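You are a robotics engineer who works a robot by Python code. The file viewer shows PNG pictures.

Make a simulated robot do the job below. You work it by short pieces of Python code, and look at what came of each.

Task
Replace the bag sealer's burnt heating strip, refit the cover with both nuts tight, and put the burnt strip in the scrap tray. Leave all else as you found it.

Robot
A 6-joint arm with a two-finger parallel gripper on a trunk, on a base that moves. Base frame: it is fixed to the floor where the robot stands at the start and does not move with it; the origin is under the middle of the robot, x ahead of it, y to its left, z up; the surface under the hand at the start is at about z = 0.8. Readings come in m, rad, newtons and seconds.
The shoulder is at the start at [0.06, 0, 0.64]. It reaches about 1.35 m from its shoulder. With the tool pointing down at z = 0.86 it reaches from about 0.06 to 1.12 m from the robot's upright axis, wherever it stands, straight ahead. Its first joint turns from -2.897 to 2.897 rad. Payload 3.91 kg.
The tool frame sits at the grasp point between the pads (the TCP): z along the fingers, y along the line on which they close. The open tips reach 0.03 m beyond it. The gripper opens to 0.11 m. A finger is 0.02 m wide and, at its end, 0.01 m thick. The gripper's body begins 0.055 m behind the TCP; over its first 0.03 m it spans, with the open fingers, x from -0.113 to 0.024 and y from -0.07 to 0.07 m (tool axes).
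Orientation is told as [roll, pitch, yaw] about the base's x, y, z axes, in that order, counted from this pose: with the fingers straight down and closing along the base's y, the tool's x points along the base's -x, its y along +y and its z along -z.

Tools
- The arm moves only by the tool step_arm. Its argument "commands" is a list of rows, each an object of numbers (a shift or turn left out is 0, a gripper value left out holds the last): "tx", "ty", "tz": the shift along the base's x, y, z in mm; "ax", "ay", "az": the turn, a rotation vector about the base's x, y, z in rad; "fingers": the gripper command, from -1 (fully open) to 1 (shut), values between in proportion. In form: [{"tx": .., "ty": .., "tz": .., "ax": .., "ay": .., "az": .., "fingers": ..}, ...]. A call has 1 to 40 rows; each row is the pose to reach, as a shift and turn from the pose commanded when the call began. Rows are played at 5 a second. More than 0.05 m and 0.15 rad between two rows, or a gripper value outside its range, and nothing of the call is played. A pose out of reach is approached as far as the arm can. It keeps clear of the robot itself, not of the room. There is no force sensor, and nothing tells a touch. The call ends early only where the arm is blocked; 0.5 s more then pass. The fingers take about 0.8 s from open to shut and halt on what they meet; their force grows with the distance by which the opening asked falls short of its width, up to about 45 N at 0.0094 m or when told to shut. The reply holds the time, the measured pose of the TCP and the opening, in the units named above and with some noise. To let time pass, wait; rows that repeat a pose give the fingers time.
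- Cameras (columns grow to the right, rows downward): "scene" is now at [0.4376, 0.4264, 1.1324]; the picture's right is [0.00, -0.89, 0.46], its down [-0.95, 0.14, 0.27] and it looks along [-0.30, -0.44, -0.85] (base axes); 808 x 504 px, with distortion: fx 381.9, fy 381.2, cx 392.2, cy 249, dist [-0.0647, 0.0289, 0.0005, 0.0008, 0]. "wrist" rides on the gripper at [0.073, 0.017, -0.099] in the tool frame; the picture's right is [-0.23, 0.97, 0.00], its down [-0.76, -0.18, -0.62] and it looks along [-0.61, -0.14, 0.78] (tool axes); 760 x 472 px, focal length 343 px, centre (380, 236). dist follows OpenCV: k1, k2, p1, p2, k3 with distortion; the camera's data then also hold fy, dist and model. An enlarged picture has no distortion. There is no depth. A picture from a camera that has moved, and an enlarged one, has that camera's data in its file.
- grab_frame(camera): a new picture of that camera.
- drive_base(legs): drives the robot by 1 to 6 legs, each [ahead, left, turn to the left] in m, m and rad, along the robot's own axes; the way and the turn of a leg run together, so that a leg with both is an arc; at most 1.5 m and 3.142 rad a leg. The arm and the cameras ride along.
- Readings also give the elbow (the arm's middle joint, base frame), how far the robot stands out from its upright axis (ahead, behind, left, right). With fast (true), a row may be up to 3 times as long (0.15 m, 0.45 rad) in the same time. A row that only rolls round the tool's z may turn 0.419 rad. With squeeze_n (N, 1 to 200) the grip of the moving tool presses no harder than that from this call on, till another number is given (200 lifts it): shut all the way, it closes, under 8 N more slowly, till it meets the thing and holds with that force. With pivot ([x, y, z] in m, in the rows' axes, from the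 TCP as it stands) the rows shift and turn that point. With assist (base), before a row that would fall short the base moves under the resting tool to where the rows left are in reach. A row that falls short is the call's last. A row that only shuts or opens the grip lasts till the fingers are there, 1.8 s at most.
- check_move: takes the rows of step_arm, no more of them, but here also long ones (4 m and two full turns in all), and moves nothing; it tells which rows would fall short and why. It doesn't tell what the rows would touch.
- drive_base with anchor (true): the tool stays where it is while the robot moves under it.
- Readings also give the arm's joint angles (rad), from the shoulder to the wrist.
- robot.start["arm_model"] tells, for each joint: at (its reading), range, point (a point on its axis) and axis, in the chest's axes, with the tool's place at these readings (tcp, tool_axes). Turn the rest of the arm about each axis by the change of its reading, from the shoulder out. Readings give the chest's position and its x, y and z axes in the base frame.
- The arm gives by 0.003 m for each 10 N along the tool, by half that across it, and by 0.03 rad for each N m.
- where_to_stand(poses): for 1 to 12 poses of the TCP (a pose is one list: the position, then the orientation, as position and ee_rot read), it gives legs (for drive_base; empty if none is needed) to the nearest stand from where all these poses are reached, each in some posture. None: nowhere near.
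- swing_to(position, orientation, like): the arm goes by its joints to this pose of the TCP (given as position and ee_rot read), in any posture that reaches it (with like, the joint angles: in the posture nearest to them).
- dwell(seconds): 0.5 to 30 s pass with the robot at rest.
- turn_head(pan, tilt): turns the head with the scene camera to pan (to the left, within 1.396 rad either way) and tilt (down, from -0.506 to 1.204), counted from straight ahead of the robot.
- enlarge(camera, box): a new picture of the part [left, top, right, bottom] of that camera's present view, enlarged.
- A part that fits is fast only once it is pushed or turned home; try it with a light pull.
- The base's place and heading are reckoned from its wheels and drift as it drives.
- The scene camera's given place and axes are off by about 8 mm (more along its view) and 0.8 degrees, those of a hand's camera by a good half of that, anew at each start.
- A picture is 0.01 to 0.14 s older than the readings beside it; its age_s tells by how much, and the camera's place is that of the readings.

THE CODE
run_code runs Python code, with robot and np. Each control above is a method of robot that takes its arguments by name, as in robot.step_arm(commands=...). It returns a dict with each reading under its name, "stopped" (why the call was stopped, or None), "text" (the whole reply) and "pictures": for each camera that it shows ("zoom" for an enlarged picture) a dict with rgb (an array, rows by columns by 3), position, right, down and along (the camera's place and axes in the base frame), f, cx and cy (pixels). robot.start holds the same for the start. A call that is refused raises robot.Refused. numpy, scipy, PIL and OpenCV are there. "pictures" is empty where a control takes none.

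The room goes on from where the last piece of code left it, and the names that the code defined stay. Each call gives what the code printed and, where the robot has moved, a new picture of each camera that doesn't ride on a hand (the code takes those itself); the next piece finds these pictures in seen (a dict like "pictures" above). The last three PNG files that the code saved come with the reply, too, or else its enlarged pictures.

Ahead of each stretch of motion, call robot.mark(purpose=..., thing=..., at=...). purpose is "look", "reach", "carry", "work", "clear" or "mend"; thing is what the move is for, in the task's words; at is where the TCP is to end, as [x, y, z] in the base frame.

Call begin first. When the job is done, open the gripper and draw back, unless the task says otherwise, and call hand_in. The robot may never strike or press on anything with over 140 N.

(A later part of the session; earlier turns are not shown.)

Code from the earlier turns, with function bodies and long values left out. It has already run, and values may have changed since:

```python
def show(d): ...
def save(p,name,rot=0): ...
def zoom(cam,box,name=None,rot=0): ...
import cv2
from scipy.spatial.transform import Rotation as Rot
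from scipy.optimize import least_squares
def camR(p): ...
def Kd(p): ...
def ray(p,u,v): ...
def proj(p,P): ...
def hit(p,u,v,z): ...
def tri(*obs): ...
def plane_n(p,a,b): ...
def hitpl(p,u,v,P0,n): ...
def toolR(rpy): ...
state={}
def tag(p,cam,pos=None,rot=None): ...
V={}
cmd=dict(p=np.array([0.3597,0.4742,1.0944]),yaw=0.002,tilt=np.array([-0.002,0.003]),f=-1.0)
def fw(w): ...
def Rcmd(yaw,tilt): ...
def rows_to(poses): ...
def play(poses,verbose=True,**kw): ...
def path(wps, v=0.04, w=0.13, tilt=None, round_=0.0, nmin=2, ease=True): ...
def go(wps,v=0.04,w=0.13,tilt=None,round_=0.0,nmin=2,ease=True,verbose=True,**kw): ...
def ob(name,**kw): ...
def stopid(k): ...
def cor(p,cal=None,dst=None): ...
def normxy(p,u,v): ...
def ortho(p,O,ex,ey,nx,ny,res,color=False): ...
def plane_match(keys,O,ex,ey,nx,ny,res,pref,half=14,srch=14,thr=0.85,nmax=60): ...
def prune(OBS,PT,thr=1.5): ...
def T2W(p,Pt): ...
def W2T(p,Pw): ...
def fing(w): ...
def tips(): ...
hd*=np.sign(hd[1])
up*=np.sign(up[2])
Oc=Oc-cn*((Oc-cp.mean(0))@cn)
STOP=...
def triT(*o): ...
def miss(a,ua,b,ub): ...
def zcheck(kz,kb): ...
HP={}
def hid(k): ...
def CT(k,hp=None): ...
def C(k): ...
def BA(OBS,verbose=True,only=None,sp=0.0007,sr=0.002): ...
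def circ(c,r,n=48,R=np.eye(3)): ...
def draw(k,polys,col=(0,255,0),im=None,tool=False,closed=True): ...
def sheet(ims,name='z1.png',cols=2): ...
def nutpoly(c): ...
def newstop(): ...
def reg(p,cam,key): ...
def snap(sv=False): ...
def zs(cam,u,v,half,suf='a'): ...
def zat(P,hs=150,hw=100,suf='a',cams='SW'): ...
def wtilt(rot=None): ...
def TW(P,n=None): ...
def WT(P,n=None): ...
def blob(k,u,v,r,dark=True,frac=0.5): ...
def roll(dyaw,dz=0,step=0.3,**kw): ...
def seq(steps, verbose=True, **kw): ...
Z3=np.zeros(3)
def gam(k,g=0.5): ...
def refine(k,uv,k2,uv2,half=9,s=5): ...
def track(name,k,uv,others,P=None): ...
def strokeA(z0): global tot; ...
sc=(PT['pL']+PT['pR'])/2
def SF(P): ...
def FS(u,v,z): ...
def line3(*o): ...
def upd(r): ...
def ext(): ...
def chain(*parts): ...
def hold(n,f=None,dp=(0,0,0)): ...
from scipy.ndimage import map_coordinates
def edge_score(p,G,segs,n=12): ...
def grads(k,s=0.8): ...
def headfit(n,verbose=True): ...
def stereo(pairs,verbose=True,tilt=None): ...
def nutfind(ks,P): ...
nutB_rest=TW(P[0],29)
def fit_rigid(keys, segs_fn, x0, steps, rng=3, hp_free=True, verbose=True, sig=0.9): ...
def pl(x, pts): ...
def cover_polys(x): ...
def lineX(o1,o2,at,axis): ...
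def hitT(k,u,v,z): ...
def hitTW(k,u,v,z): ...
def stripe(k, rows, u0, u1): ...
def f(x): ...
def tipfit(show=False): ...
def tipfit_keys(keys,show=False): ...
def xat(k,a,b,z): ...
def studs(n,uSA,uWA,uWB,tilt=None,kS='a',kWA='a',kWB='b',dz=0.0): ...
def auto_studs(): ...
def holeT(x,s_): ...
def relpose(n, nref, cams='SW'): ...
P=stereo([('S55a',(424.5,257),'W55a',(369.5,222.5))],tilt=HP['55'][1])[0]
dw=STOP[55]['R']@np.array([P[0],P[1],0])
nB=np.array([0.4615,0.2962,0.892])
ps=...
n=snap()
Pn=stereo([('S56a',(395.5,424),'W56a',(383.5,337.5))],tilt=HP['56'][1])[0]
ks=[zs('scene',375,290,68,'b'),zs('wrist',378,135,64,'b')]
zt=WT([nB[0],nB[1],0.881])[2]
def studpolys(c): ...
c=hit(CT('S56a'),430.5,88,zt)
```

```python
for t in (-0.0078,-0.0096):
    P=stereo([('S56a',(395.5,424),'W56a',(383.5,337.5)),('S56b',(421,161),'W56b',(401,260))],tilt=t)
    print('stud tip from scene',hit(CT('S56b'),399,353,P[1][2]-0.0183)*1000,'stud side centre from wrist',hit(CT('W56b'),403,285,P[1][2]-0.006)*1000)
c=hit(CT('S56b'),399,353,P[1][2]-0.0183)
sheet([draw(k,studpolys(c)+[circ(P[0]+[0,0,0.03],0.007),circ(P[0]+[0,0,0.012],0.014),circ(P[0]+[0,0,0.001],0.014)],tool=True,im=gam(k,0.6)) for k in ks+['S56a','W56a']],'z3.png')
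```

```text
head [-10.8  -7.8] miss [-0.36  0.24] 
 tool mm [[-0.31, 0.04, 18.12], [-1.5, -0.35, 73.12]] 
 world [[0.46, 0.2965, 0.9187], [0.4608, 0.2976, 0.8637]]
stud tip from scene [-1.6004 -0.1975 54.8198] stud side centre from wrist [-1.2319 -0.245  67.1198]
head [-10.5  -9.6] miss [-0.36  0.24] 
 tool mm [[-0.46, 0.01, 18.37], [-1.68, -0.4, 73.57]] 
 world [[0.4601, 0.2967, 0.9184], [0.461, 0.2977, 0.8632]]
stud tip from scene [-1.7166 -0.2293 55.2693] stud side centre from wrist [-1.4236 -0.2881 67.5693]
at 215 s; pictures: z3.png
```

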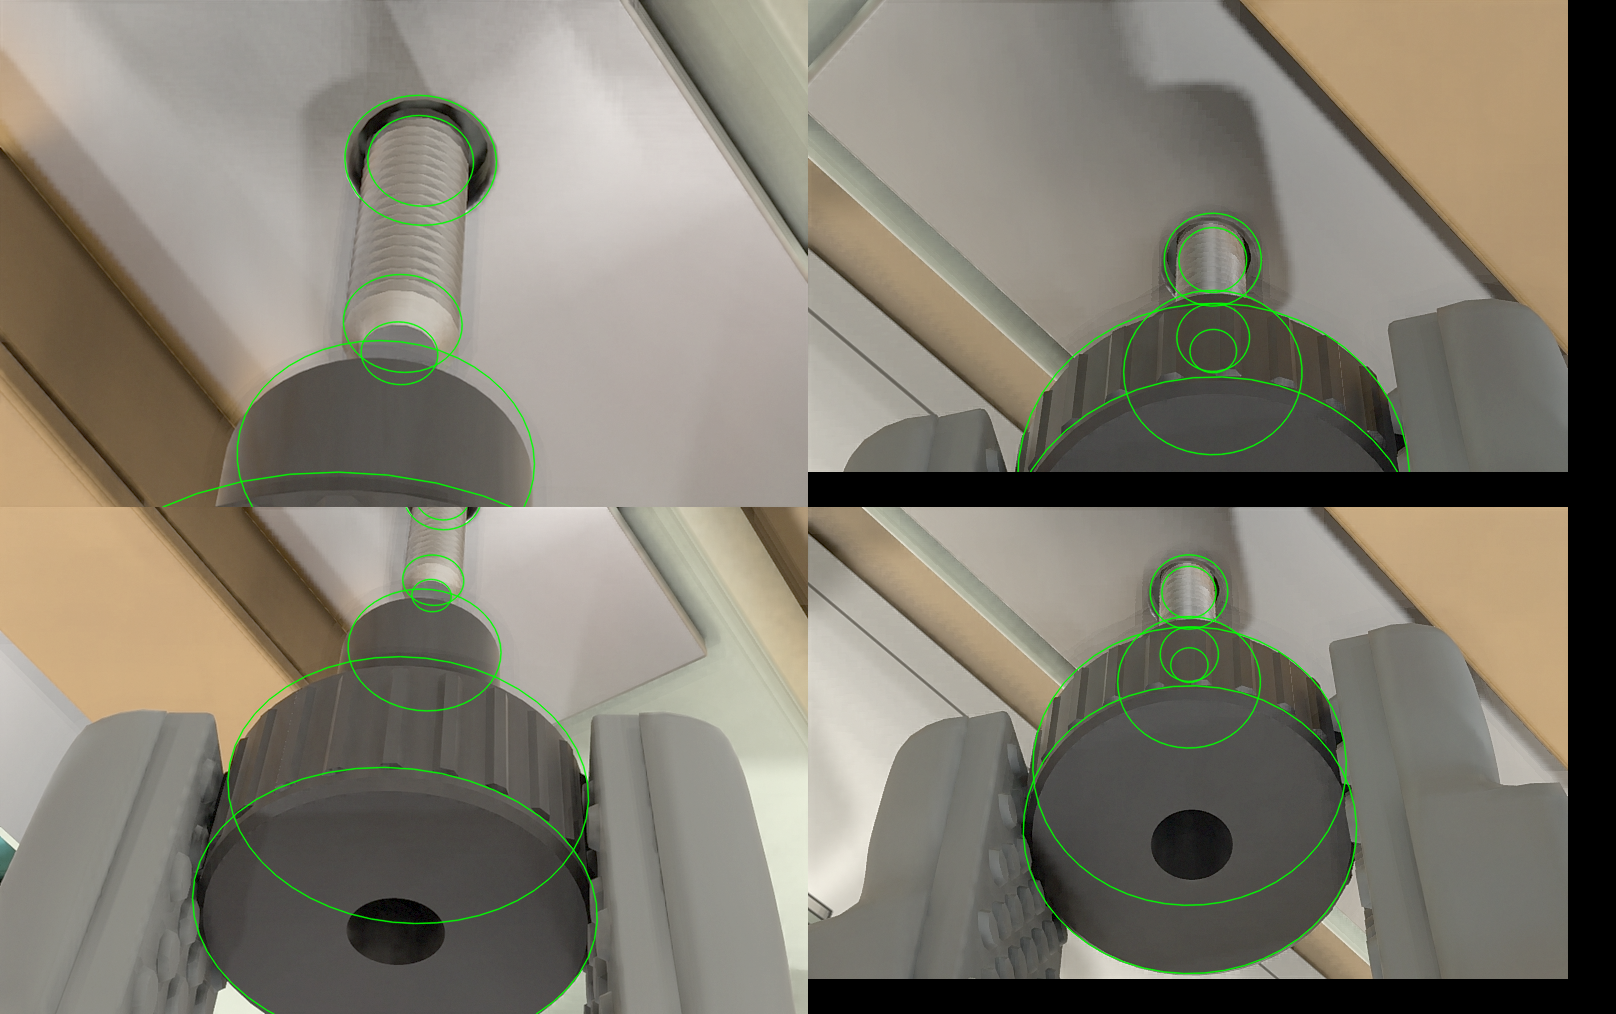

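```python
dw=STOP[56]['R']@np.array([-0.0012,-0.00045,0])*0.85; print(dw)
play(chain(lambda:hold(1,None,(dw[0],dw[1],-0.002)),lambda:hold(4,None,(0,0,-0.011)))); print(wtilt())
n=snap(); HP[str(n)]=np.array([-0.011,tipfit()])
ks=zat(TW([0,0,0.035]),130,80)
sheet([gam(k,0.6) for k in ks],'z3.png')
```

```text
[0.0008 0.0007 0.    ]
t 216.1 pos [0.4618 0.2963 0.9215] err mm [-0.505  -0.6339  0.5   ] rot [ 0.002 -0.002  1.098] cmdyaw 1.100 grip 0.0263 q [-0.635 -0.148  0.     1.995  0.002  1.293 -0.463]
[0.0027 0.0009]
stop 57
at 216 s; pictures: scene, z3.png
```

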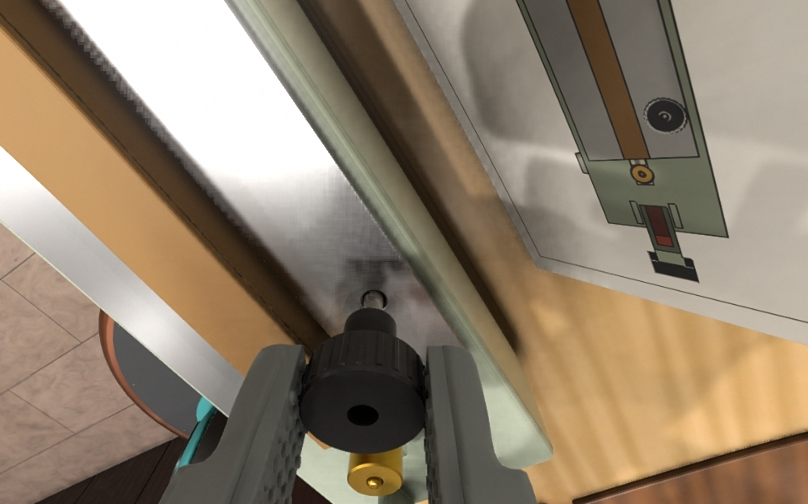

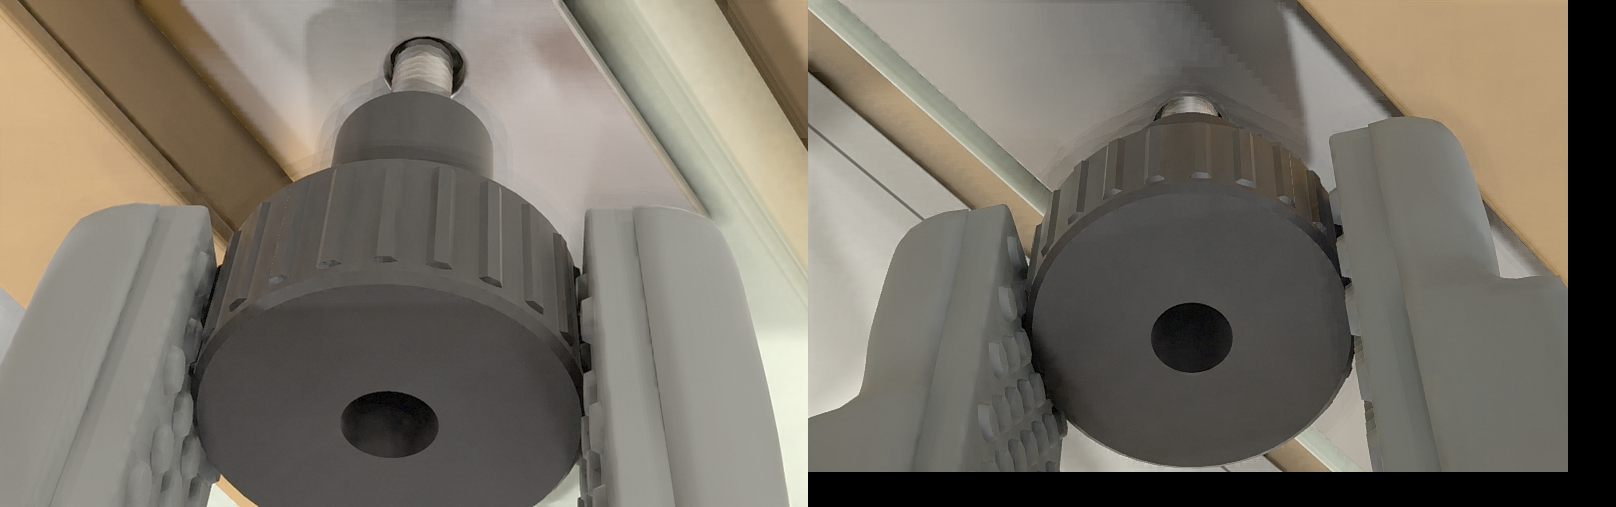

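```python
robot.mark(purpose='work',thing='screw far nut tight',at=[nB[0],nB[1],0.910])
seq([('hold',4,[0,0,0.9105-cmd['p'][2]],None)])
seq([('roll',-1.9,0.33,-0.0003,None)]); totB=1.9
n=snap(); HP[str(n)]=np.array([-0.005,tipfit()])
ks=zat(TW([0,0,0.035]),130,80)
sheet([gam(k,0.6) for k in ks],'z3.png')
```

```text
t 217.2 pos [0.4622 0.2954 0.9143] err [-0.1 -1.5  3.8] yaw 1.100 lag 0.002 tilt [0.0009 0.0018] grip 0.0263 q7 -0.461
t 219.0 pos [0.4622 0.2956 0.914 ] err [-0.1 -1.3  3.8] yaw -0.800 lag -0.003 tilt [-0.0014  0.0028] grip 0.0263 q7 1.435
stop 58
at 219 s; pictures: scene, z3.png
```

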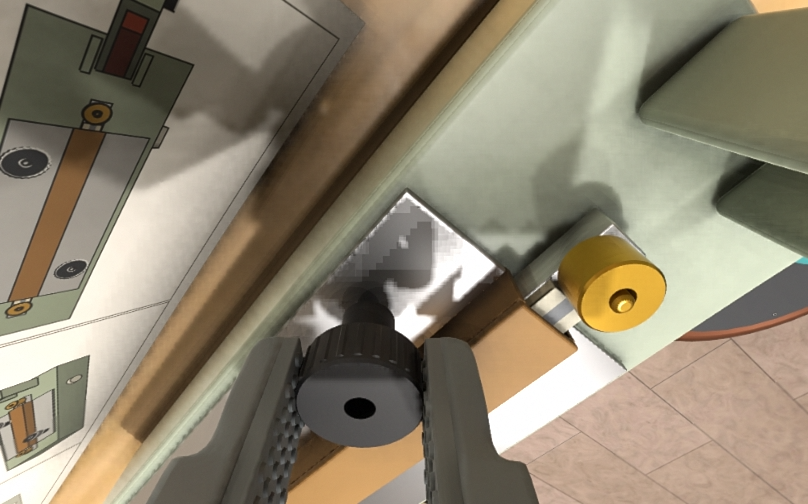

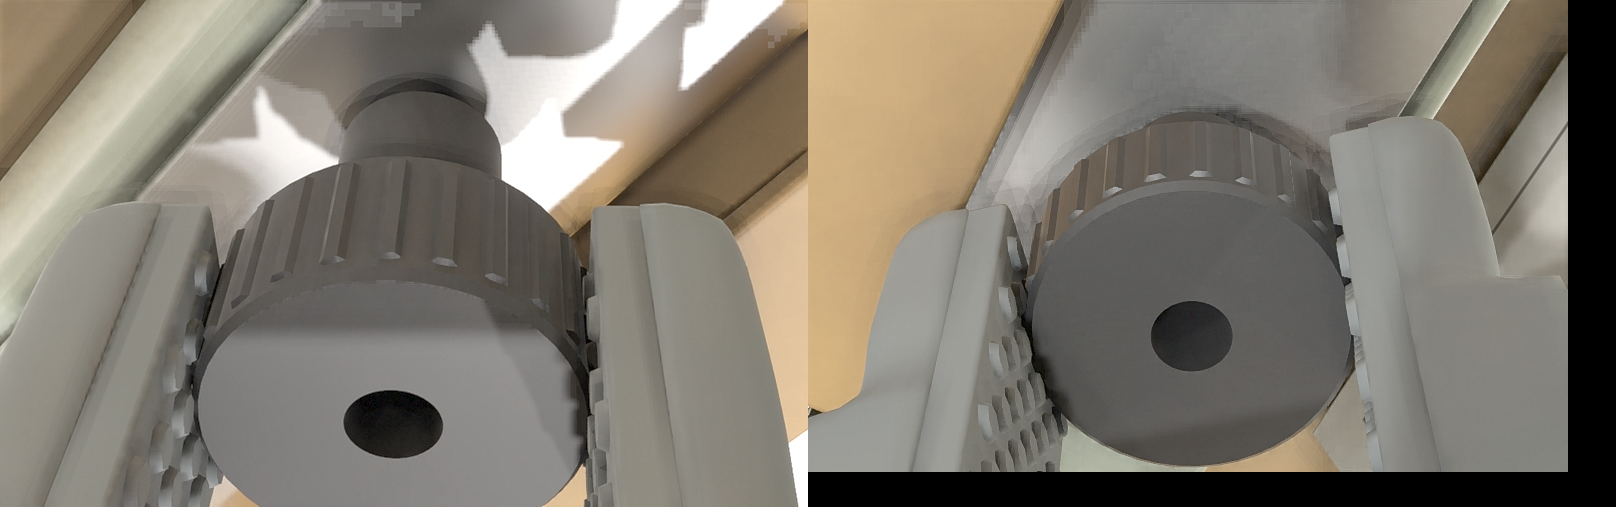

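```python
cw=lambda a=1.95:[('hold',2,Z3,fw(0.037)),('roll',a,0.4,0,None),('hold',3,Z3,1.0),('roll',-a,0.4,-0.00031,None)]
r=seq([('hold',1,[0,0,0.0022],None)]+cw()+cw()); totB+=3.9
for i in range(2):
    r=seq(cw()+cw()); totB+=3.9
print(totB)
n=snap(); HP[str(n)]=np.array([-0.005,tipfit()])
ks=zat(TW([0,0,0.035]),130,80)
uv=[blob(ks[0],393,424,42),blob(ks[1],383,337,36)]; stereo([(ks[0],uv[0],ks[1],uv[1])],tilt=HP[str(n)][1])
sheet([gam(k,0.6) for k in ks],'z3.png')
```

```text
t 228.1 pos [0.4623 0.2952 0.9131] err [-0.  -1.7  1.3] yaw -0.800 lag 0.001 tilt [-0.0035 -0.0007] grip 0.026 q7 1.44
t 237.7 pos [0.4621 0.2952 0.9113] err [-0.2 -1.7  0.1] yaw -0.800 lag 0.003 tilt [-0.0014  0.0029] grip 0.0258 q7 1.436
t 246.9 pos [0.4627 0.2958 0.9143] err [ 0.4 -1.1  3.8] yaw -0.800 lag 0.000 tilt [0.0036 0.0021] grip 0.026 q7 1.433
13.6
stop 59
head [-8.7  1.8] miss [-0.02] 
 tool mm [[0.67, 0.22, 18.7]] 
 world [[0.4624, 0.2965, 0.8956]]
at 247 s; pictures: scene, z3.png
```

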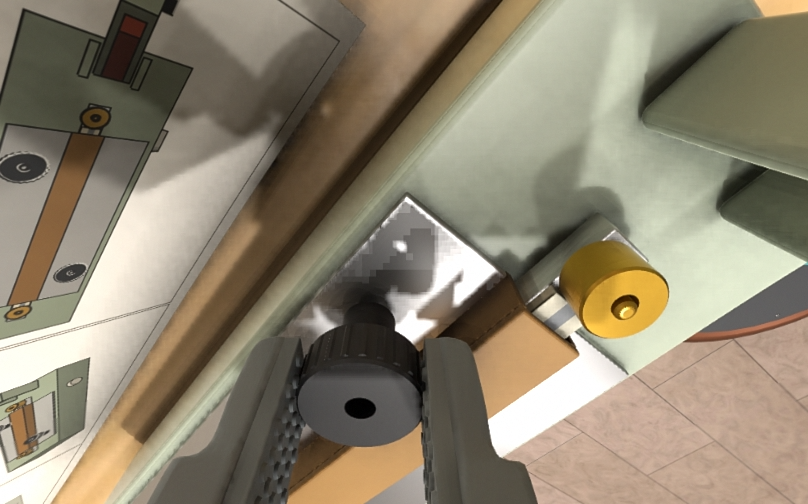

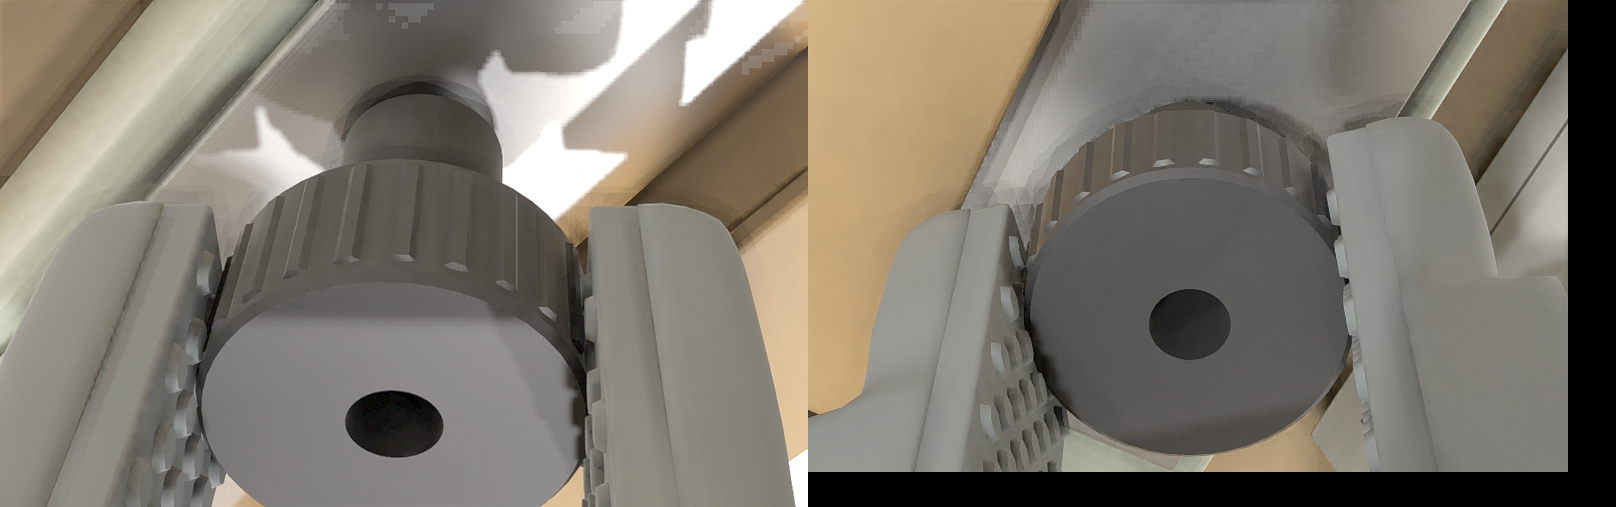

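```python
cFR=FS(0.046,-0.1,0.8627)
ks2=zat(cFR,68,64,'b')
sheet([gam(k,0.8) for k in ks2]+[V[k]['rgb'] for k in ('W58','W59','S23','W23')],'z3.png')
for n_ in (23,58,59):
    S=STOP[n_]; S['P']=S['p'].copy(); S['R']=toolR(S['r'])
relpose(58,23); relpose(59,23)
for n_,z in ((23,0.01766),(58,0.0182),(59,0.0187)): print(n_,STOP[n_]['P'],TW([0,0,z],n_))
```

```text
Traceback (most recent call last):
  File "code97", line 7, in <module>
    relpose(58,23); relpose(59,23)
    ~~~~~~~^^^^^^^
  File "code87", line 18, in relpose
    o=least_squares(f,np.zeros(7),x_scale=0.001,loss='soft_l1'); f(o.x); sd=np.sqrt(np.diag(np.linalg.pinv(o.jac.T@o.jac)))
  File "code87", line 17, in f
    return np.r_[np.concatenate([(proj(cs[k],P)-u)/0.3 for k,P,u in obs]),x[:3]/0.001,x[3:6]/0.003,x[6]/0.005]
                 ~~~~~~~~~~~~~~^^^^^^^^^^^^^^^^^^^^^^^^^^^^^^^^^^^^^^^^^^
ValueError: need at least one array to concatenate
at 247 s; pictures: z3.png
```

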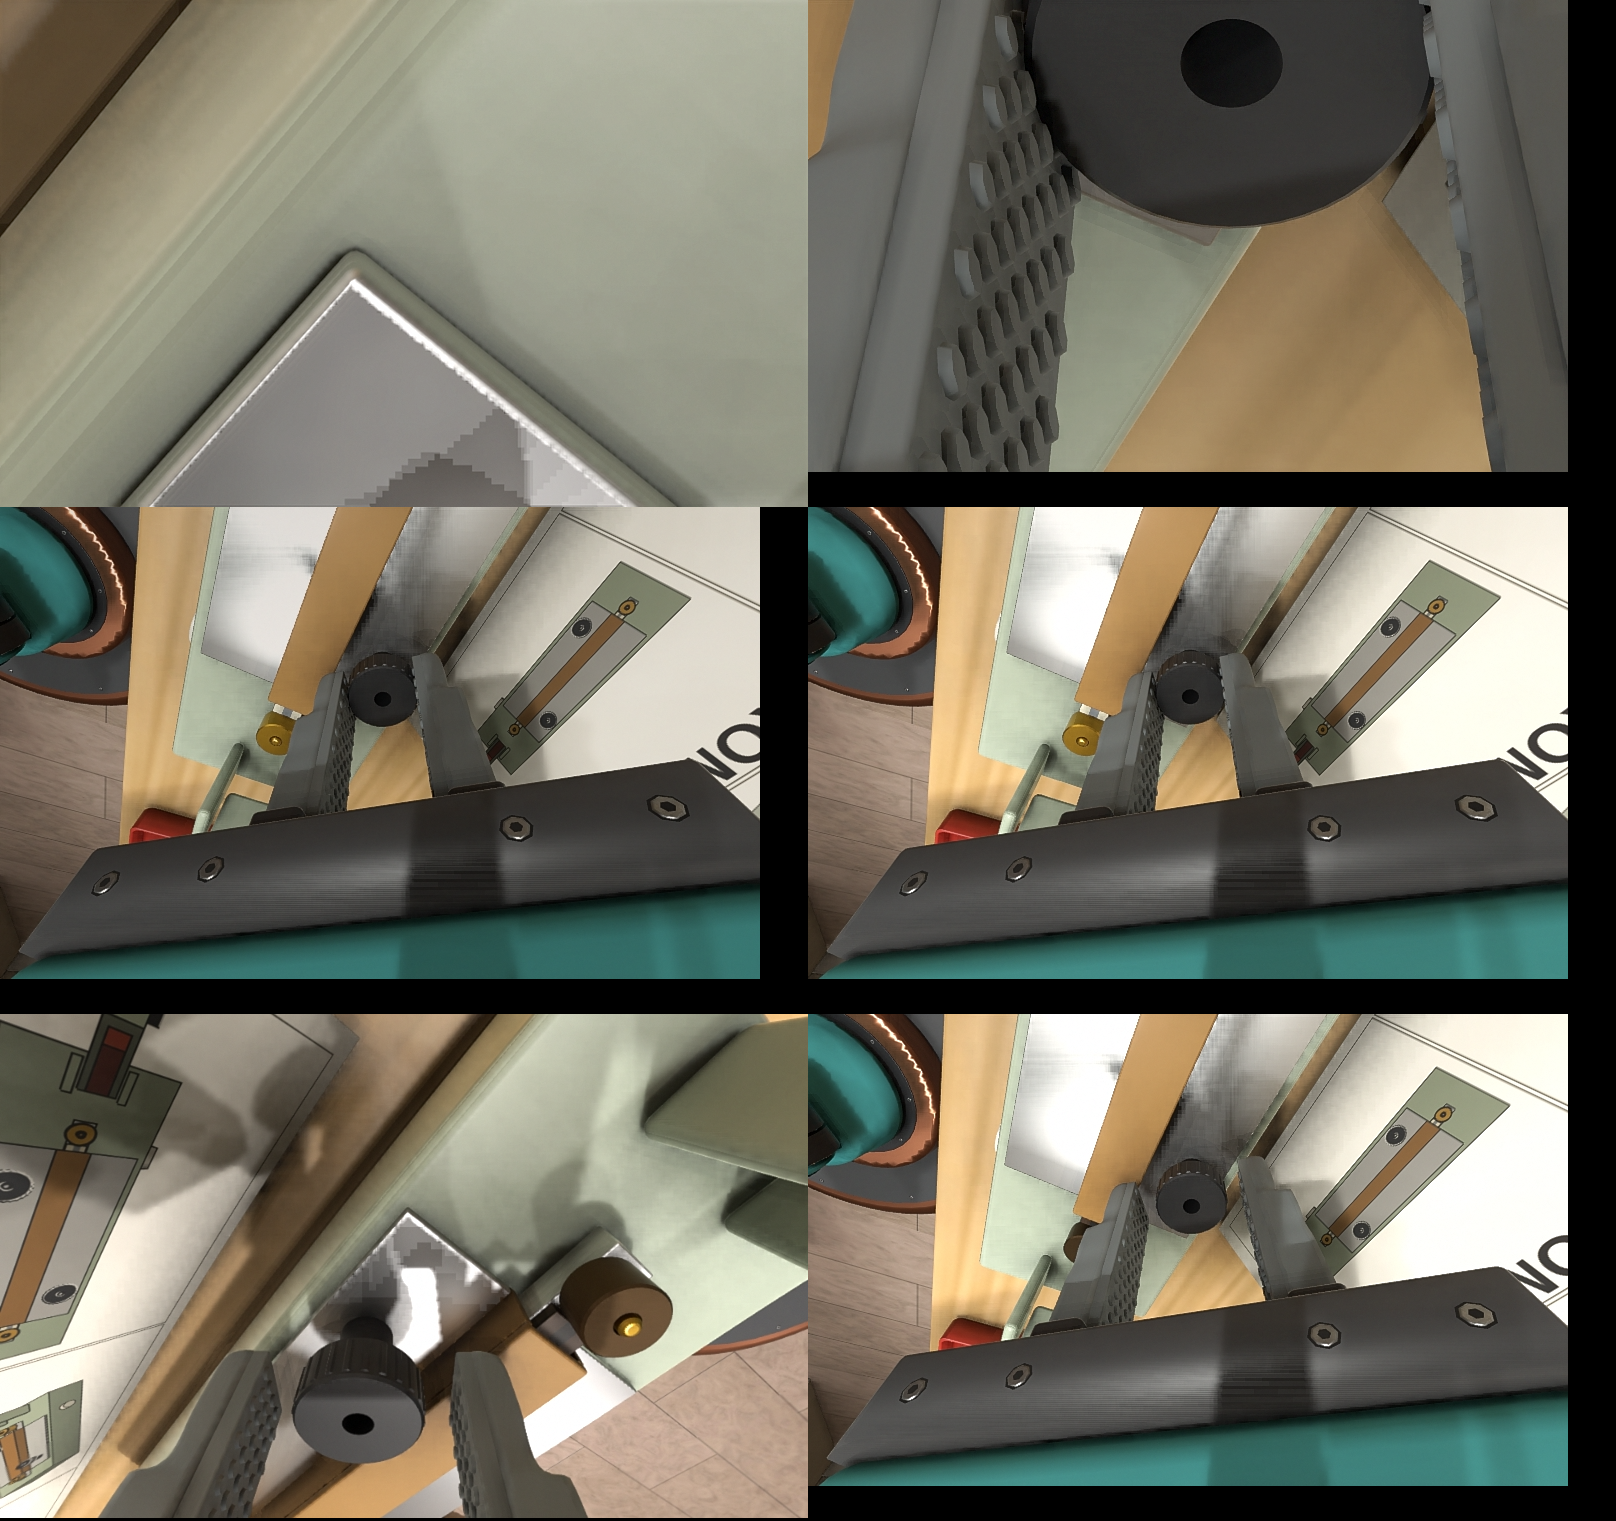

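```python
def gmask(k,u):
    if k[0]=='W': return u[1]>335-0.145*(u[0]-100)-12 or (250<u[0]<530 and u[1]>135)
    return 130<u[0]<590 and u[1]>300
def relpose(n,nref,cams='SW',verbose=True):
    obs=[]
    for O,ex,ey,nx,ny,res,thr in ((Oc,-hd,-up,660,440,0.0007,0.85),(np.array([0.45,1.3,0.]),np.array([0,-1,0]),np.array([-1,0,0]),340,300,0.003,0.75)):
        nrm=np.cross(ex,ey)
        for c_ in cams:
            a,b=c_+str(nref),c_+str(n); mm,_=plane_match([a,b],O,ex,ey,nx,ny,res,'x',srch=8,thr=thr,nmax=150)
            for o in mm.values():
                u=o[a]; P=hitpl(C(a),*u,O,nrm)
                if gmask(a,u) or gmask(b,o[b]): continue
                if res<0.001:
                    if P[2]<0.812 or P[1]<0.255 or P[1]>0.645 or SF(hit(C(a),*u,0.863))[0]<0.056: continue
                elif SF(hit(C(a),*u,0.80))[0]>-0.115: continue
                obs.append((b,P,np.array(o[b])))
    S=STOP[n]; P0=S['P'].copy(); R0_=S['R'].copy(); h0=HP[str(n)].copy()
    def f(x):
        S['P']=P0+x[:3]; S['R']=Rot.from_rotvec(x[3:6]).as_matrix()@R0_; HP[str(n)]=h0+[x[6],0]; cs={k:C(k) for k in {o[0] for o in obs}}
        return np.r_[np.concatenate([(proj(cs[k],P)-u)/0.3 for k,P,u in obs]),x[:3]/0.0015,x[3:6]/0.003,x[6]/0.005]
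    o=least_squares(f,np.zeros(7),x_scale=0.001,loss='soft_l1'); f(o.x); sd=np.sqrt(np.diag(np.linalg.pinv(o.jac.T@o.jac)))
    if verbose: print(len(obs),'dpose',(o.x*1000).round(2),'+-',(sd*1000).round(2),'rms',np.sqrt(np.mean(o.fun**2)).round(2))
for n_ in (58,59): relpose(n_,23)
for n_,z in ((23,0.01766),(58,0.0182),(59,0.0187)): print(n_,STOP[n_]['P'],TW([0,0,z],n_))
P=stereo([('S59a',uv[0],'W59a',uv[1]),('S59b',(354,280),'W59b',(403,245))],tilt=HP['59'][1]); print('over cover',(P[1][2]-P[0][2])*1000)
P=stereo([('S23a',(412.6,308.3),'W23a',(384.8,222.8)),('S23',(407.5,198),'W23a',(371,334))],tilt=0.0018); print('over cover, tight',(P[1][2]-P[0][2])*1000)
```

```text
13 dpose [-0.97  1.98 -0.42  0.52  0.26 -1.86 -3.17] +- [0.17 0.09 0.23 0.9  2.66 0.69 0.4 ] rms 0.57
13 dpose [-0.86  1.23 -1.86 -1.22  0.09  0.83  0.19] +- [0.17 0.11 0.24 1.03 2.75 0.92 0.43] rms 0.83
23 [0.461  0.2973 0.9095] [0.461  0.2972 0.8918]
58 [0.4612 0.2976 0.9136] [0.4612 0.2976 0.8954]
59 [0.4618 0.297  0.9124] [0.4618 0.2971 0.8937]
head [-8.7  1.8] miss [-0.03  0.  ] 
 tool mm [[0.67, 0.22, 18.7], [-35.55, -9.78, 49.47]] 
 world [[0.4615, 0.2977, 0.8937], [0.4795, 0.2648, 0.8629]]
over cover 30.770112839236283
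head [-10.    1.8] miss [ 0.15 -0.15] 
 tool mm [[-0.01, 0.65, 17.67], [-36.16, -9.69, 46.76]] 
 world [[0.4614, 0.2976, 0.8918], [0.4789, 0.2641, 0.8629]]
over cover, tight 29.08862574515666
at 247 s; pictures: none, as the robot has not moved
```

```python
r=seq([('hold',1,[0,0,0.0005],None)]+cw()+cw()); totB+=3.9
r=seq(cw()+cw()); totB+=3.9
r=seq(cw()); totB+=1.95
print(totB)
def nutcheck(ref=None):
    n=snap(); HP[str(n)]=np.array([-0.005,tipfit()]); ks=zat(TW([0,0,0.03]),130,80)
    g=[proj(CT(k),[0,0,0.0185]) for k in ks]
    uv=[blob(ks[0],*g[0],42),blob(ks[1],*g[1],36)]; P=stereo([(ks[0],uv[0],ks[1],uv[1])],tilt=HP[str(n)][1],verbose=False)[0]
    if ref is not None: relpose(n,ref)
    print('nut in tool',(P*1000).round(2),'world',TW(P).round(4)); return n,ks,P
n,ks,P=nutcheck(23)
sheet([gam(k,0.6) for k in ks],'z3.png')
```

```text
t 256.0 pos [0.4616 0.296  0.9121] err [-0.7 -0.9  1.7] yaw -0.800 lag 0.005 tilt [0.0007 0.0021] grip 0.0262 q7 1.442
t 265.0 pos [0.4632 0.2963 0.9113] err [ 0.9 -0.6  1.5] yaw -0.800 lag 0.005 tilt [0.0022 0.0035] grip 0.0262 q7 1.44
t 269.8 pos [0.4621 0.2956 0.9113] err [-0.2 -1.3  1.8] yaw -0.800 lag 0.003 tilt [0.0014 0.0014] grip 0.0262 q7 1.438
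23.349999999999998
stop 60
13 dpose [-0.67  1.67 -0.53 -1.38 -1.01  0.75 -0.69] +- [0.17 0.11 0.26 1.02 2.93 0.98 0.46] rms 1.23
nut in tool [ 0.21  0.2  18.75] world [0.4614 0.2976 0.892 ]
at 270 s; pictures: scene, z3.png
```

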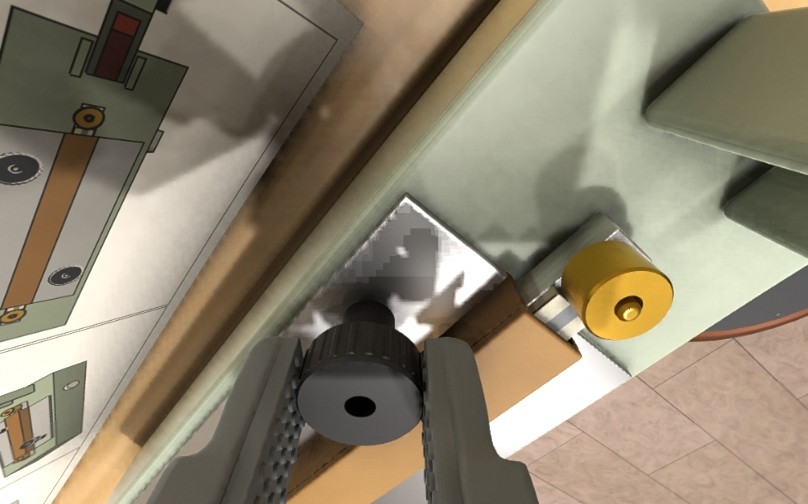

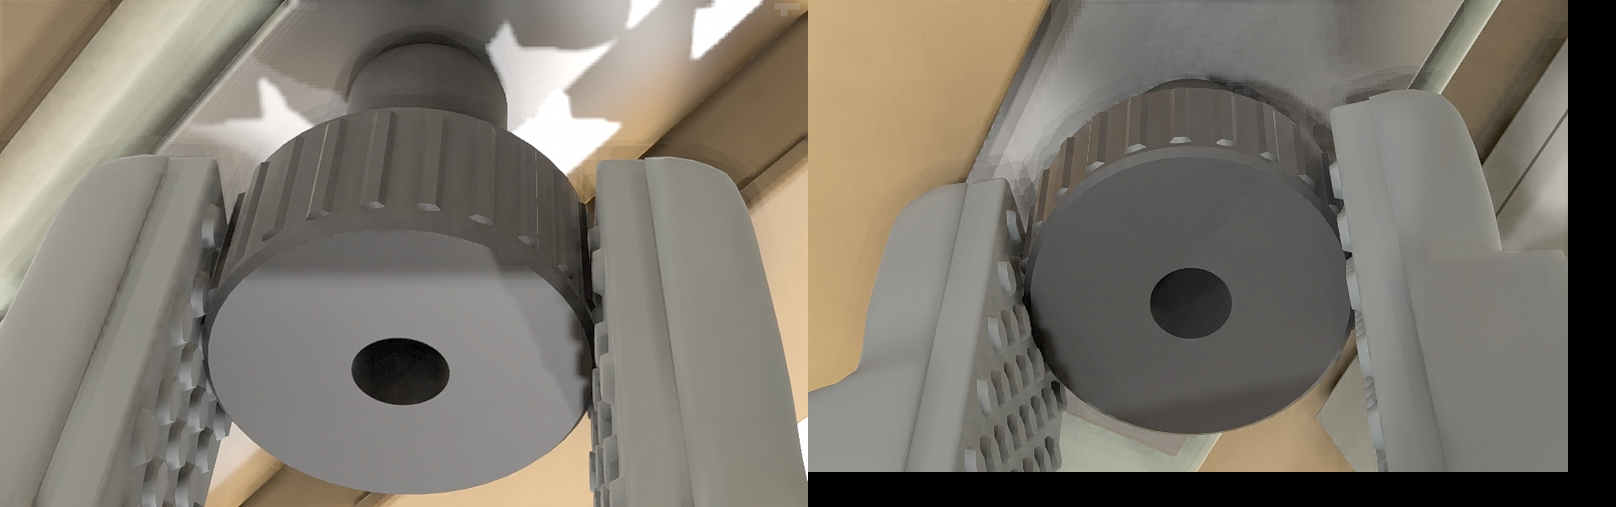

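```python
def knurl(k,P):
    p=CT(k); a0=np.arctan2(p['position'][1]-P[1],p['position'][0]-P[0]); a=a0+np.linspace(-0.785,0.785,240,endpoint=False)
    g=np.sqrt(V[k]['rgb'].astype(np.float32).mean(2)); rows=[]
    for dz in np.linspace(0.003,0.010,15):
        uv=proj(p,np.c_[P[0]+0.0138*np.cos(a),P[1]+0.0138*np.sin(a),np.full(len(a),P[2]+dz)]); rows.append(map_coordinates(g,[uv[:,1],uv[:,0]],order=1))
    s_=np.mean(rows,0); e=np.abs(np.gradient(cv2.GaussianBlur(s_[None],(0,0),1)[0])); e-=e.mean()
    F=(e*np.hanning(len(e))*np.exp(1j*24*a)).sum(); return round(float(np.angle(F)/24),3),round(float(abs(F)),2)
def kn():
    n=newstop(); reg(robot.grab_frame(camera='wrist')['pictures']['wrist'],'wrist','W%d'%n); k=zat(TW([0,0,0.03]),130,80,cams='W')[0]
    u=blob(k,*proj(CT(k),[0,0,0.0185]),36); P=hit(CT(k),*u,ZN[0]); return k,knurl(k,P)
ZN=[0.0187]
seq([('hold',2,Z3,fw(0.037)),('roll',1.95,0.4,0,None),('hold',3,Z3,1.0),('roll',-0.78,0.3,-0.0001,None)]); totB+=0.78
KS=[]; k,ph0=kn(); KS.append(k); print(totB,ph0)
for i in range(3):
    seq([('roll',-0.39,0.2,-0.00005,None)]); totB+=0.39
    k,ph=kn(); KS.append(k); lag=(cmd['yaw']-state['rot'][2]+np.pi)%(2*np.pi)-np.pi; print(totB,ph)
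    if lag<-0.012 or abs((ph[0]-ph0[0]+0.131)%0.262-0.131)>0.04: break
sheet([gam(k,0.6) for k in KS],'z3.png')
```

```text
t 274.1 pos [0.4624 0.2954 0.9118] err [ 0.1 -1.5  2.4] yaw 0.370 lag -0.001 tilt [-0.0063 -0.0003] grip 0.0256 q7 0.271
24.13 (-0.006, 1.4)
t 275.2 pos [0.4625 0.295  0.9118] err [ 0.2 -1.9  2.5] yaw -0.020 lag 0.004 tilt [-0.004   0.0011] grip 0.0256 q7 0.663
24.52 (0.008, 1.03)
t 276.3 pos [0.4638 0.2963 0.911 ] err [ 1.5 -0.6  1.7] yaw -0.410 lag 0.004 tilt [-0.0027  0.0012] grip 0.0256 q7 1.051
24.91 (0.026, 1.34)
t 277.4 pos [0.4636 0.296  0.911 ] err [ 1.3 -0.9  1.8] yaw -0.800 lag -0.002 tilt [-0.0056  0.0015] grip 0.0256 q7 1.436
25.3 (-0.003, 1.17)
at 277 s; pictures: scene, z3.png
```

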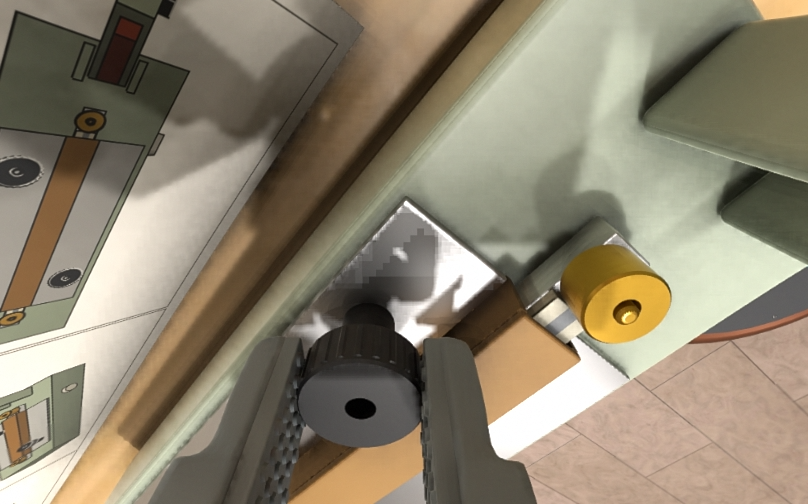

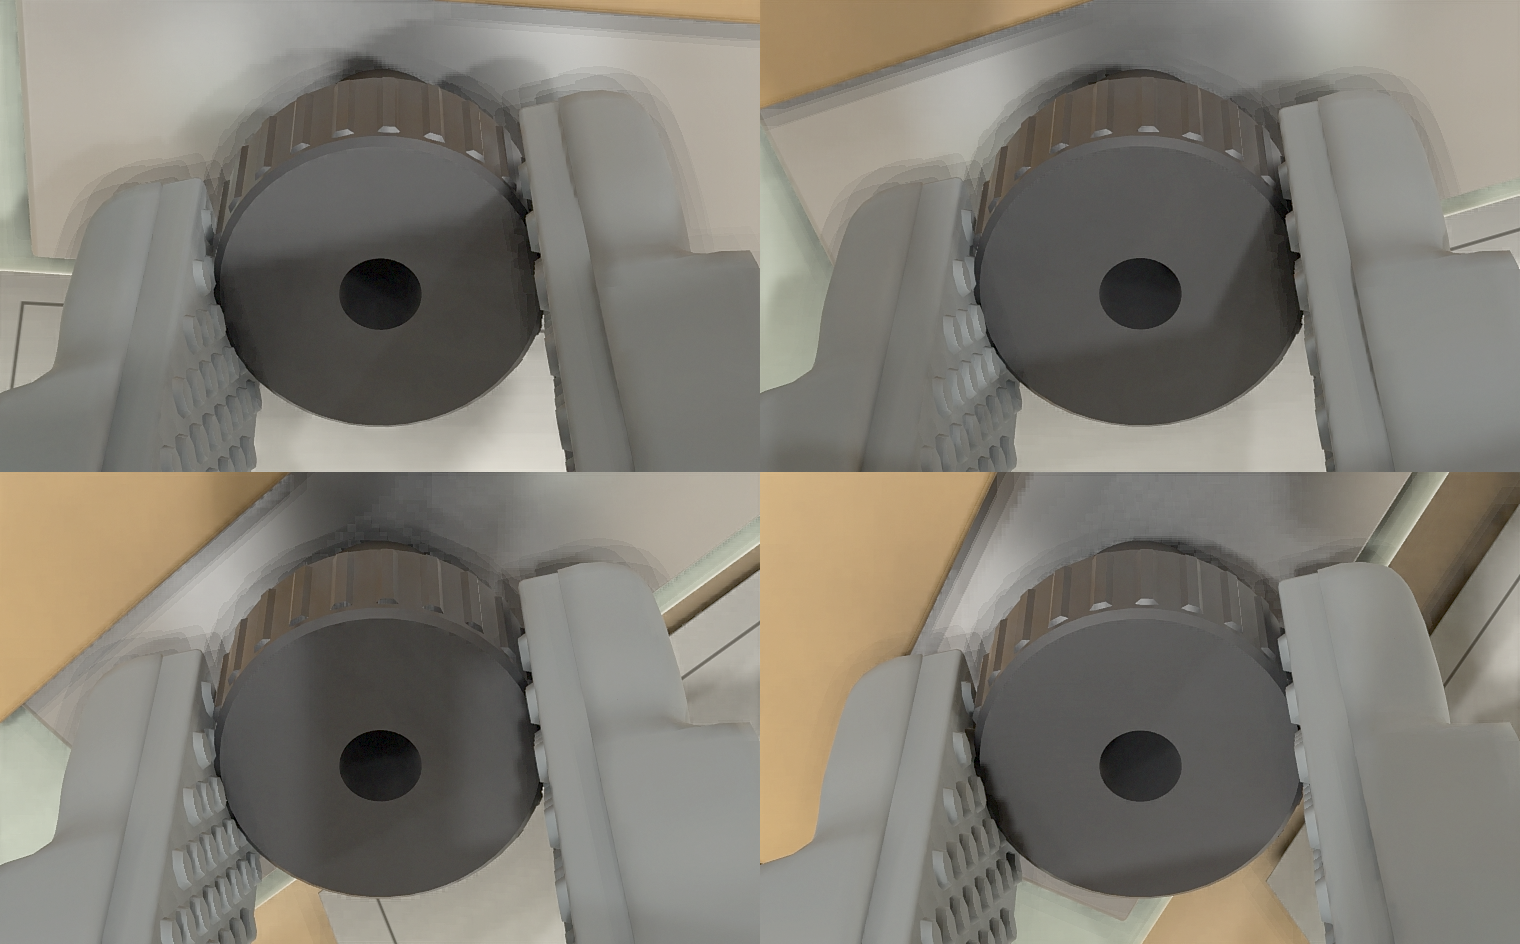

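```python
seq([('hold',2,Z3,fw(0.037)),('roll',1.6,0.4,0,None),('hold',4,Z3,1.0)])
KS=[]; k,ph0=kn(); KS.append(k); print(totB,ph0); lags=[]
for i in range(8):
    seq([('roll',-0.2,0.1,-0.00003,None)]); totB+=0.2
    k,ph=kn(); KS.append(k); lag=(cmd['yaw']-state['rot'][2]+np.pi)%(2*np.pi)-np.pi; print(totB,ph)
    if lag<-0.014 or abs((ph[0]-ph0[0]+0.131)%0.262-0.131)>0.045: break
sheet([gam(k,0.6) for k in KS[:1]+KS[1:][-3:]],'z3.png')
```

```text
t 280.6 pos [0.4612 0.2978 0.9103] err [-1.1  0.9  1.1] yaw 0.800 lag 0.007 tilt [-0.0071 -0.0015] grip 0.0256 q7 -0.152
25.3 (-0.001, 1.19)
t 281.7 pos [0.4613 0.2977 0.9103] err [-1.   0.8  1.1] yaw 0.600 lag -0.001 tilt [-0.0019 -0.0025] grip 0.0258 q7 0.038
25.5 (-0.019, 1.3)
t 282.7 pos [0.4614 0.2976 0.9103] err [-0.9  0.7  1.1] yaw 0.400 lag 0.001 tilt [-0.0046 -0.0019] grip 0.0258 q7 0.239
25.7 (-0.013, 1.17)
t 283.7 pos [0.4616 0.2975 0.9103] err [-0.7  0.6  1.1] yaw 0.200 lag -0.002 tilt [-0.003   0.0045] grip 0.0258 q7 0.435
25.9 (-0.022, 1.3)
t 284.7 pos [0.4616 0.2974 0.9103] err [-0.7  0.5  1.2] yaw 0.000 lag -0.004 tilt [-0.004 -0.002] grip 0.0258 q7 0.634
26.099999999999998 (0.0, 0.76)
t 285.9 pos [0.4617 0.2973 0.9103] err [-0.6  0.4  1.2] yaw -0.200 lag -0.004 tilt [-0.0027  0.0016] grip 0.0258 q7 0.836
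26.299999999999997 (-0.006, 0.95)
t 287.0 pos [0.4633 0.2967 0.9103] err [ 1.  -0.2  1.2] yaw -0.400 lag -0.004 tilt [-0.002  0.003] grip 0.0258 q7 1.031
26.499999999999996 (0.001, 1.2)
t 288.0 pos [0.4632 0.2966 0.9103] err [ 0.9 -0.3  1.3] yaw -0.600 lag -0.008 tilt [-0.0033  0.0022] grip 0.0258 q7 1.229
26.699999999999996 (-0.015, 1.41)
t 289.0 pos [0.4632 0.2965 0.9103] err [ 0.9 -0.4  1.3] yaw -0.800 lag -0.006 tilt [-0.0007  0.0064] grip 0.0258 q7 1.429
26.899999999999995 (-0.035, 1.54)
at 289 s; pictures: scene, z3.png
```

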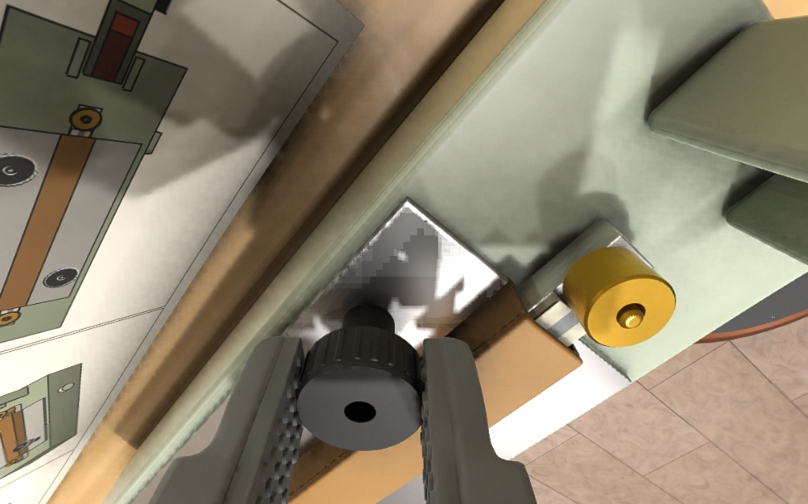

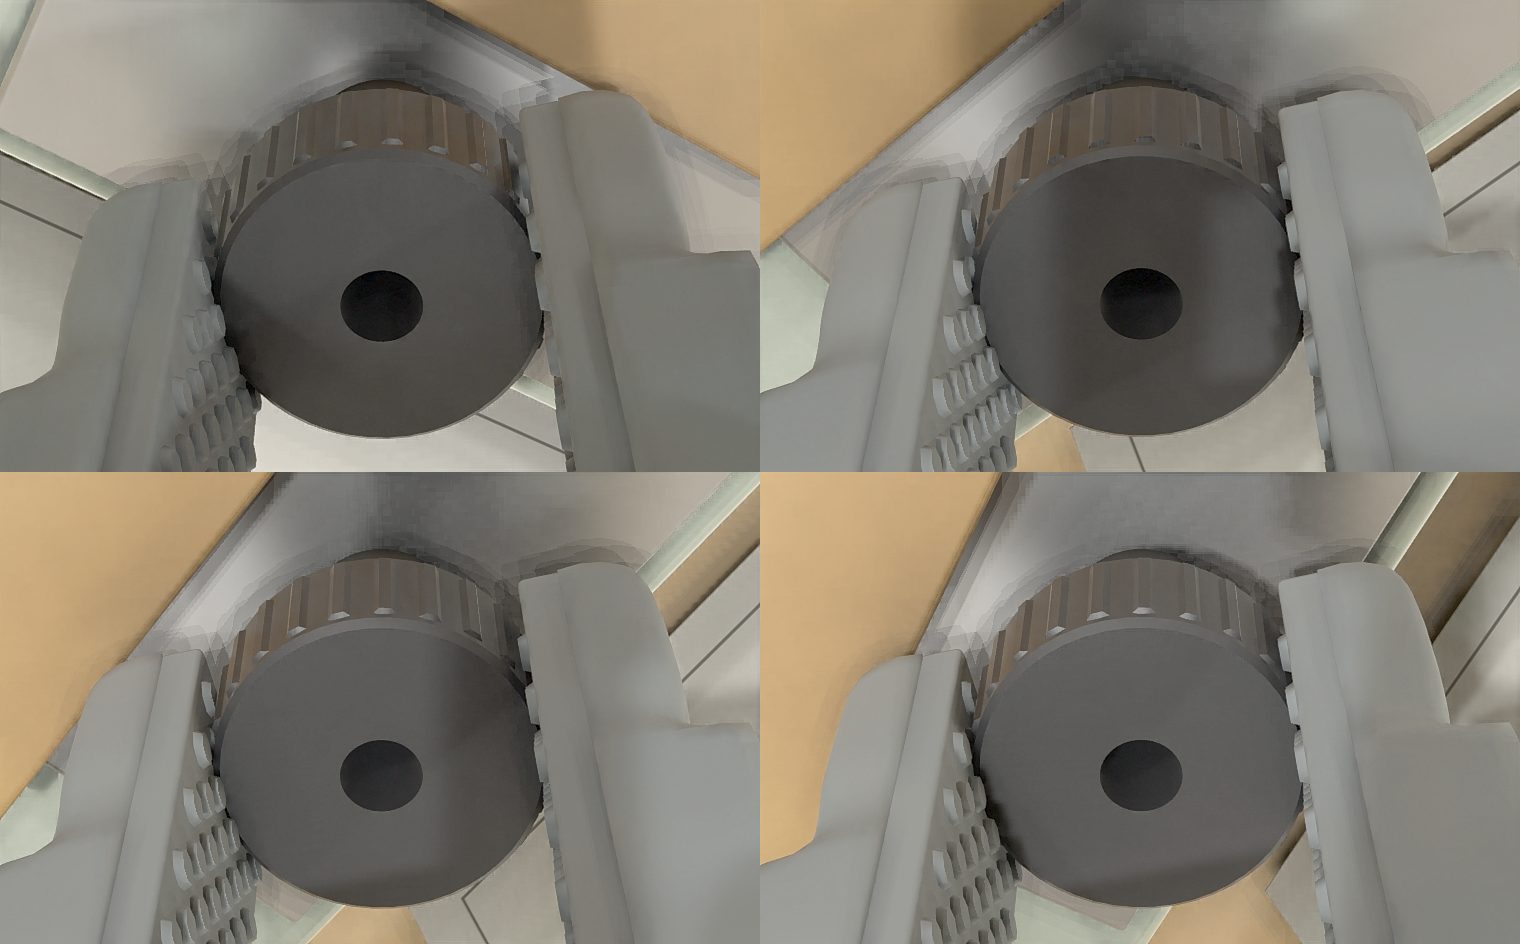

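```python
seq([('hold',2,Z3,fw(0.037)),('roll',1.6,0.4,0,None),('hold',4,Z3,1.0)])
KS=[]; k,ph0=kn(); KS.append(k); print(totB,ph0); php=ph0
for i in range(8):
    seq([('roll',-0.2,0.1,0,None)]); totB+=0.2
    k,ph=kn(); KS.append(k); lag=(cmd['yaw']-state['rot'][2]+np.pi)%(2*np.pi)-np.pi; dph=(ph[0]-php[0]+0.131)%0.262-0.131; php=ph
    print('   total %.2f'%totB,ph,'dphase %.3f'%dph,'q7+yaw %.3f'%(state['q'][-1]+cmd['yaw']))
    if lag<-0.02 or abs(dph)>0.05: break
sheet([gam(k,0.6) for k in KS[:1]+KS[1:][-3:]],'z3.png')
```

```text
t 292.2 pos [0.4614 0.2969 0.9109] err [-0.9 -0.   1.9] yaw 0.800 lag 0.001 tilt [-0.0077 -0.0036] grip 0.0258 q7 -0.155
26.899999999999995 (-0.005, 1.08)
t 293.7 pos [0.4616 0.2967 0.9109] err [-0.7 -0.2  1.9] yaw 0.600 lag 0.004 tilt [-0.0027 -0.0031] grip 0.0258 q7 0.042
   total 27.10 (-0.045, 1.46) dphase -0.040 q7+yaw 0.642
t 294.7 pos [0.4617 0.2965 0.9109] err [-0.6 -0.4  1.9] yaw 0.400 lag -0.008 tilt [-0.0024 -0.0021] grip 0.0258 q7 0.232
   total 27.30 (-0.043, 1.04) dphase 0.002 q7+yaw 0.632
t 295.9 pos [0.4624 0.2973 0.9114] err [0.1 0.4 2.4] yaw 0.200 lag -0.002 tilt [-0.0004 -0.0031] grip 0.0258 q7 0.438
   total 27.50 (-0.049, 1.1) dphase -0.006 q7+yaw 0.638
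t 297.2 pos [0.4625 0.2971 0.9114] err [0.2 0.2 2.4] yaw 0.000 lag -0.007 tilt [-0.001 -0.004] grip 0.0258 q7 0.634
   total 27.70 (-0.033, 1.14) dphase 0.016 q7+yaw 0.634
t 298.3 pos [0.4625 0.2969 0.9114] err [ 0.2 -0.   2.4] yaw -0.200 lag -0.011 tilt [-0.0037 -0.0034] grip 0.0258 q7 0.829
   total 27.90 (-0.021, 0.96) dphase 0.012 q7+yaw 0.629
t 299.3 pos [0.4618 0.2956 0.9107] err [-0.5 -1.3  1.7] yaw -0.400 lag -0.013 tilt [-0.0052 -0.0022] grip 0.0258 q7 1.026
   total 28.10 (-0.022, 1.51) dphase -0.001 q7+yaw 0.626
t 300.3 pos [0.4617 0.2953 0.9107] err [-0.6 -1.6  1.7] yaw -0.600 lag -0.014 tilt [-0.0019 -0.0011] grip 0.0258 q7 1.222
   total 28.30 (-0.07, 1.56) dphase -0.048 q7+yaw 0.622
t 301.4 pos [0.4616 0.2952 0.9106] err [-0.7 -1.7  1.6] yaw -0.800 lag -0.013 tilt [-0.0057  0.    ] grip 0.0258 q7 1.426
   total 28.50 (-0.077, 1.45) dphase -0.007 q7+yaw 0.626
at 301 s; pictures: scene, z3.png
```

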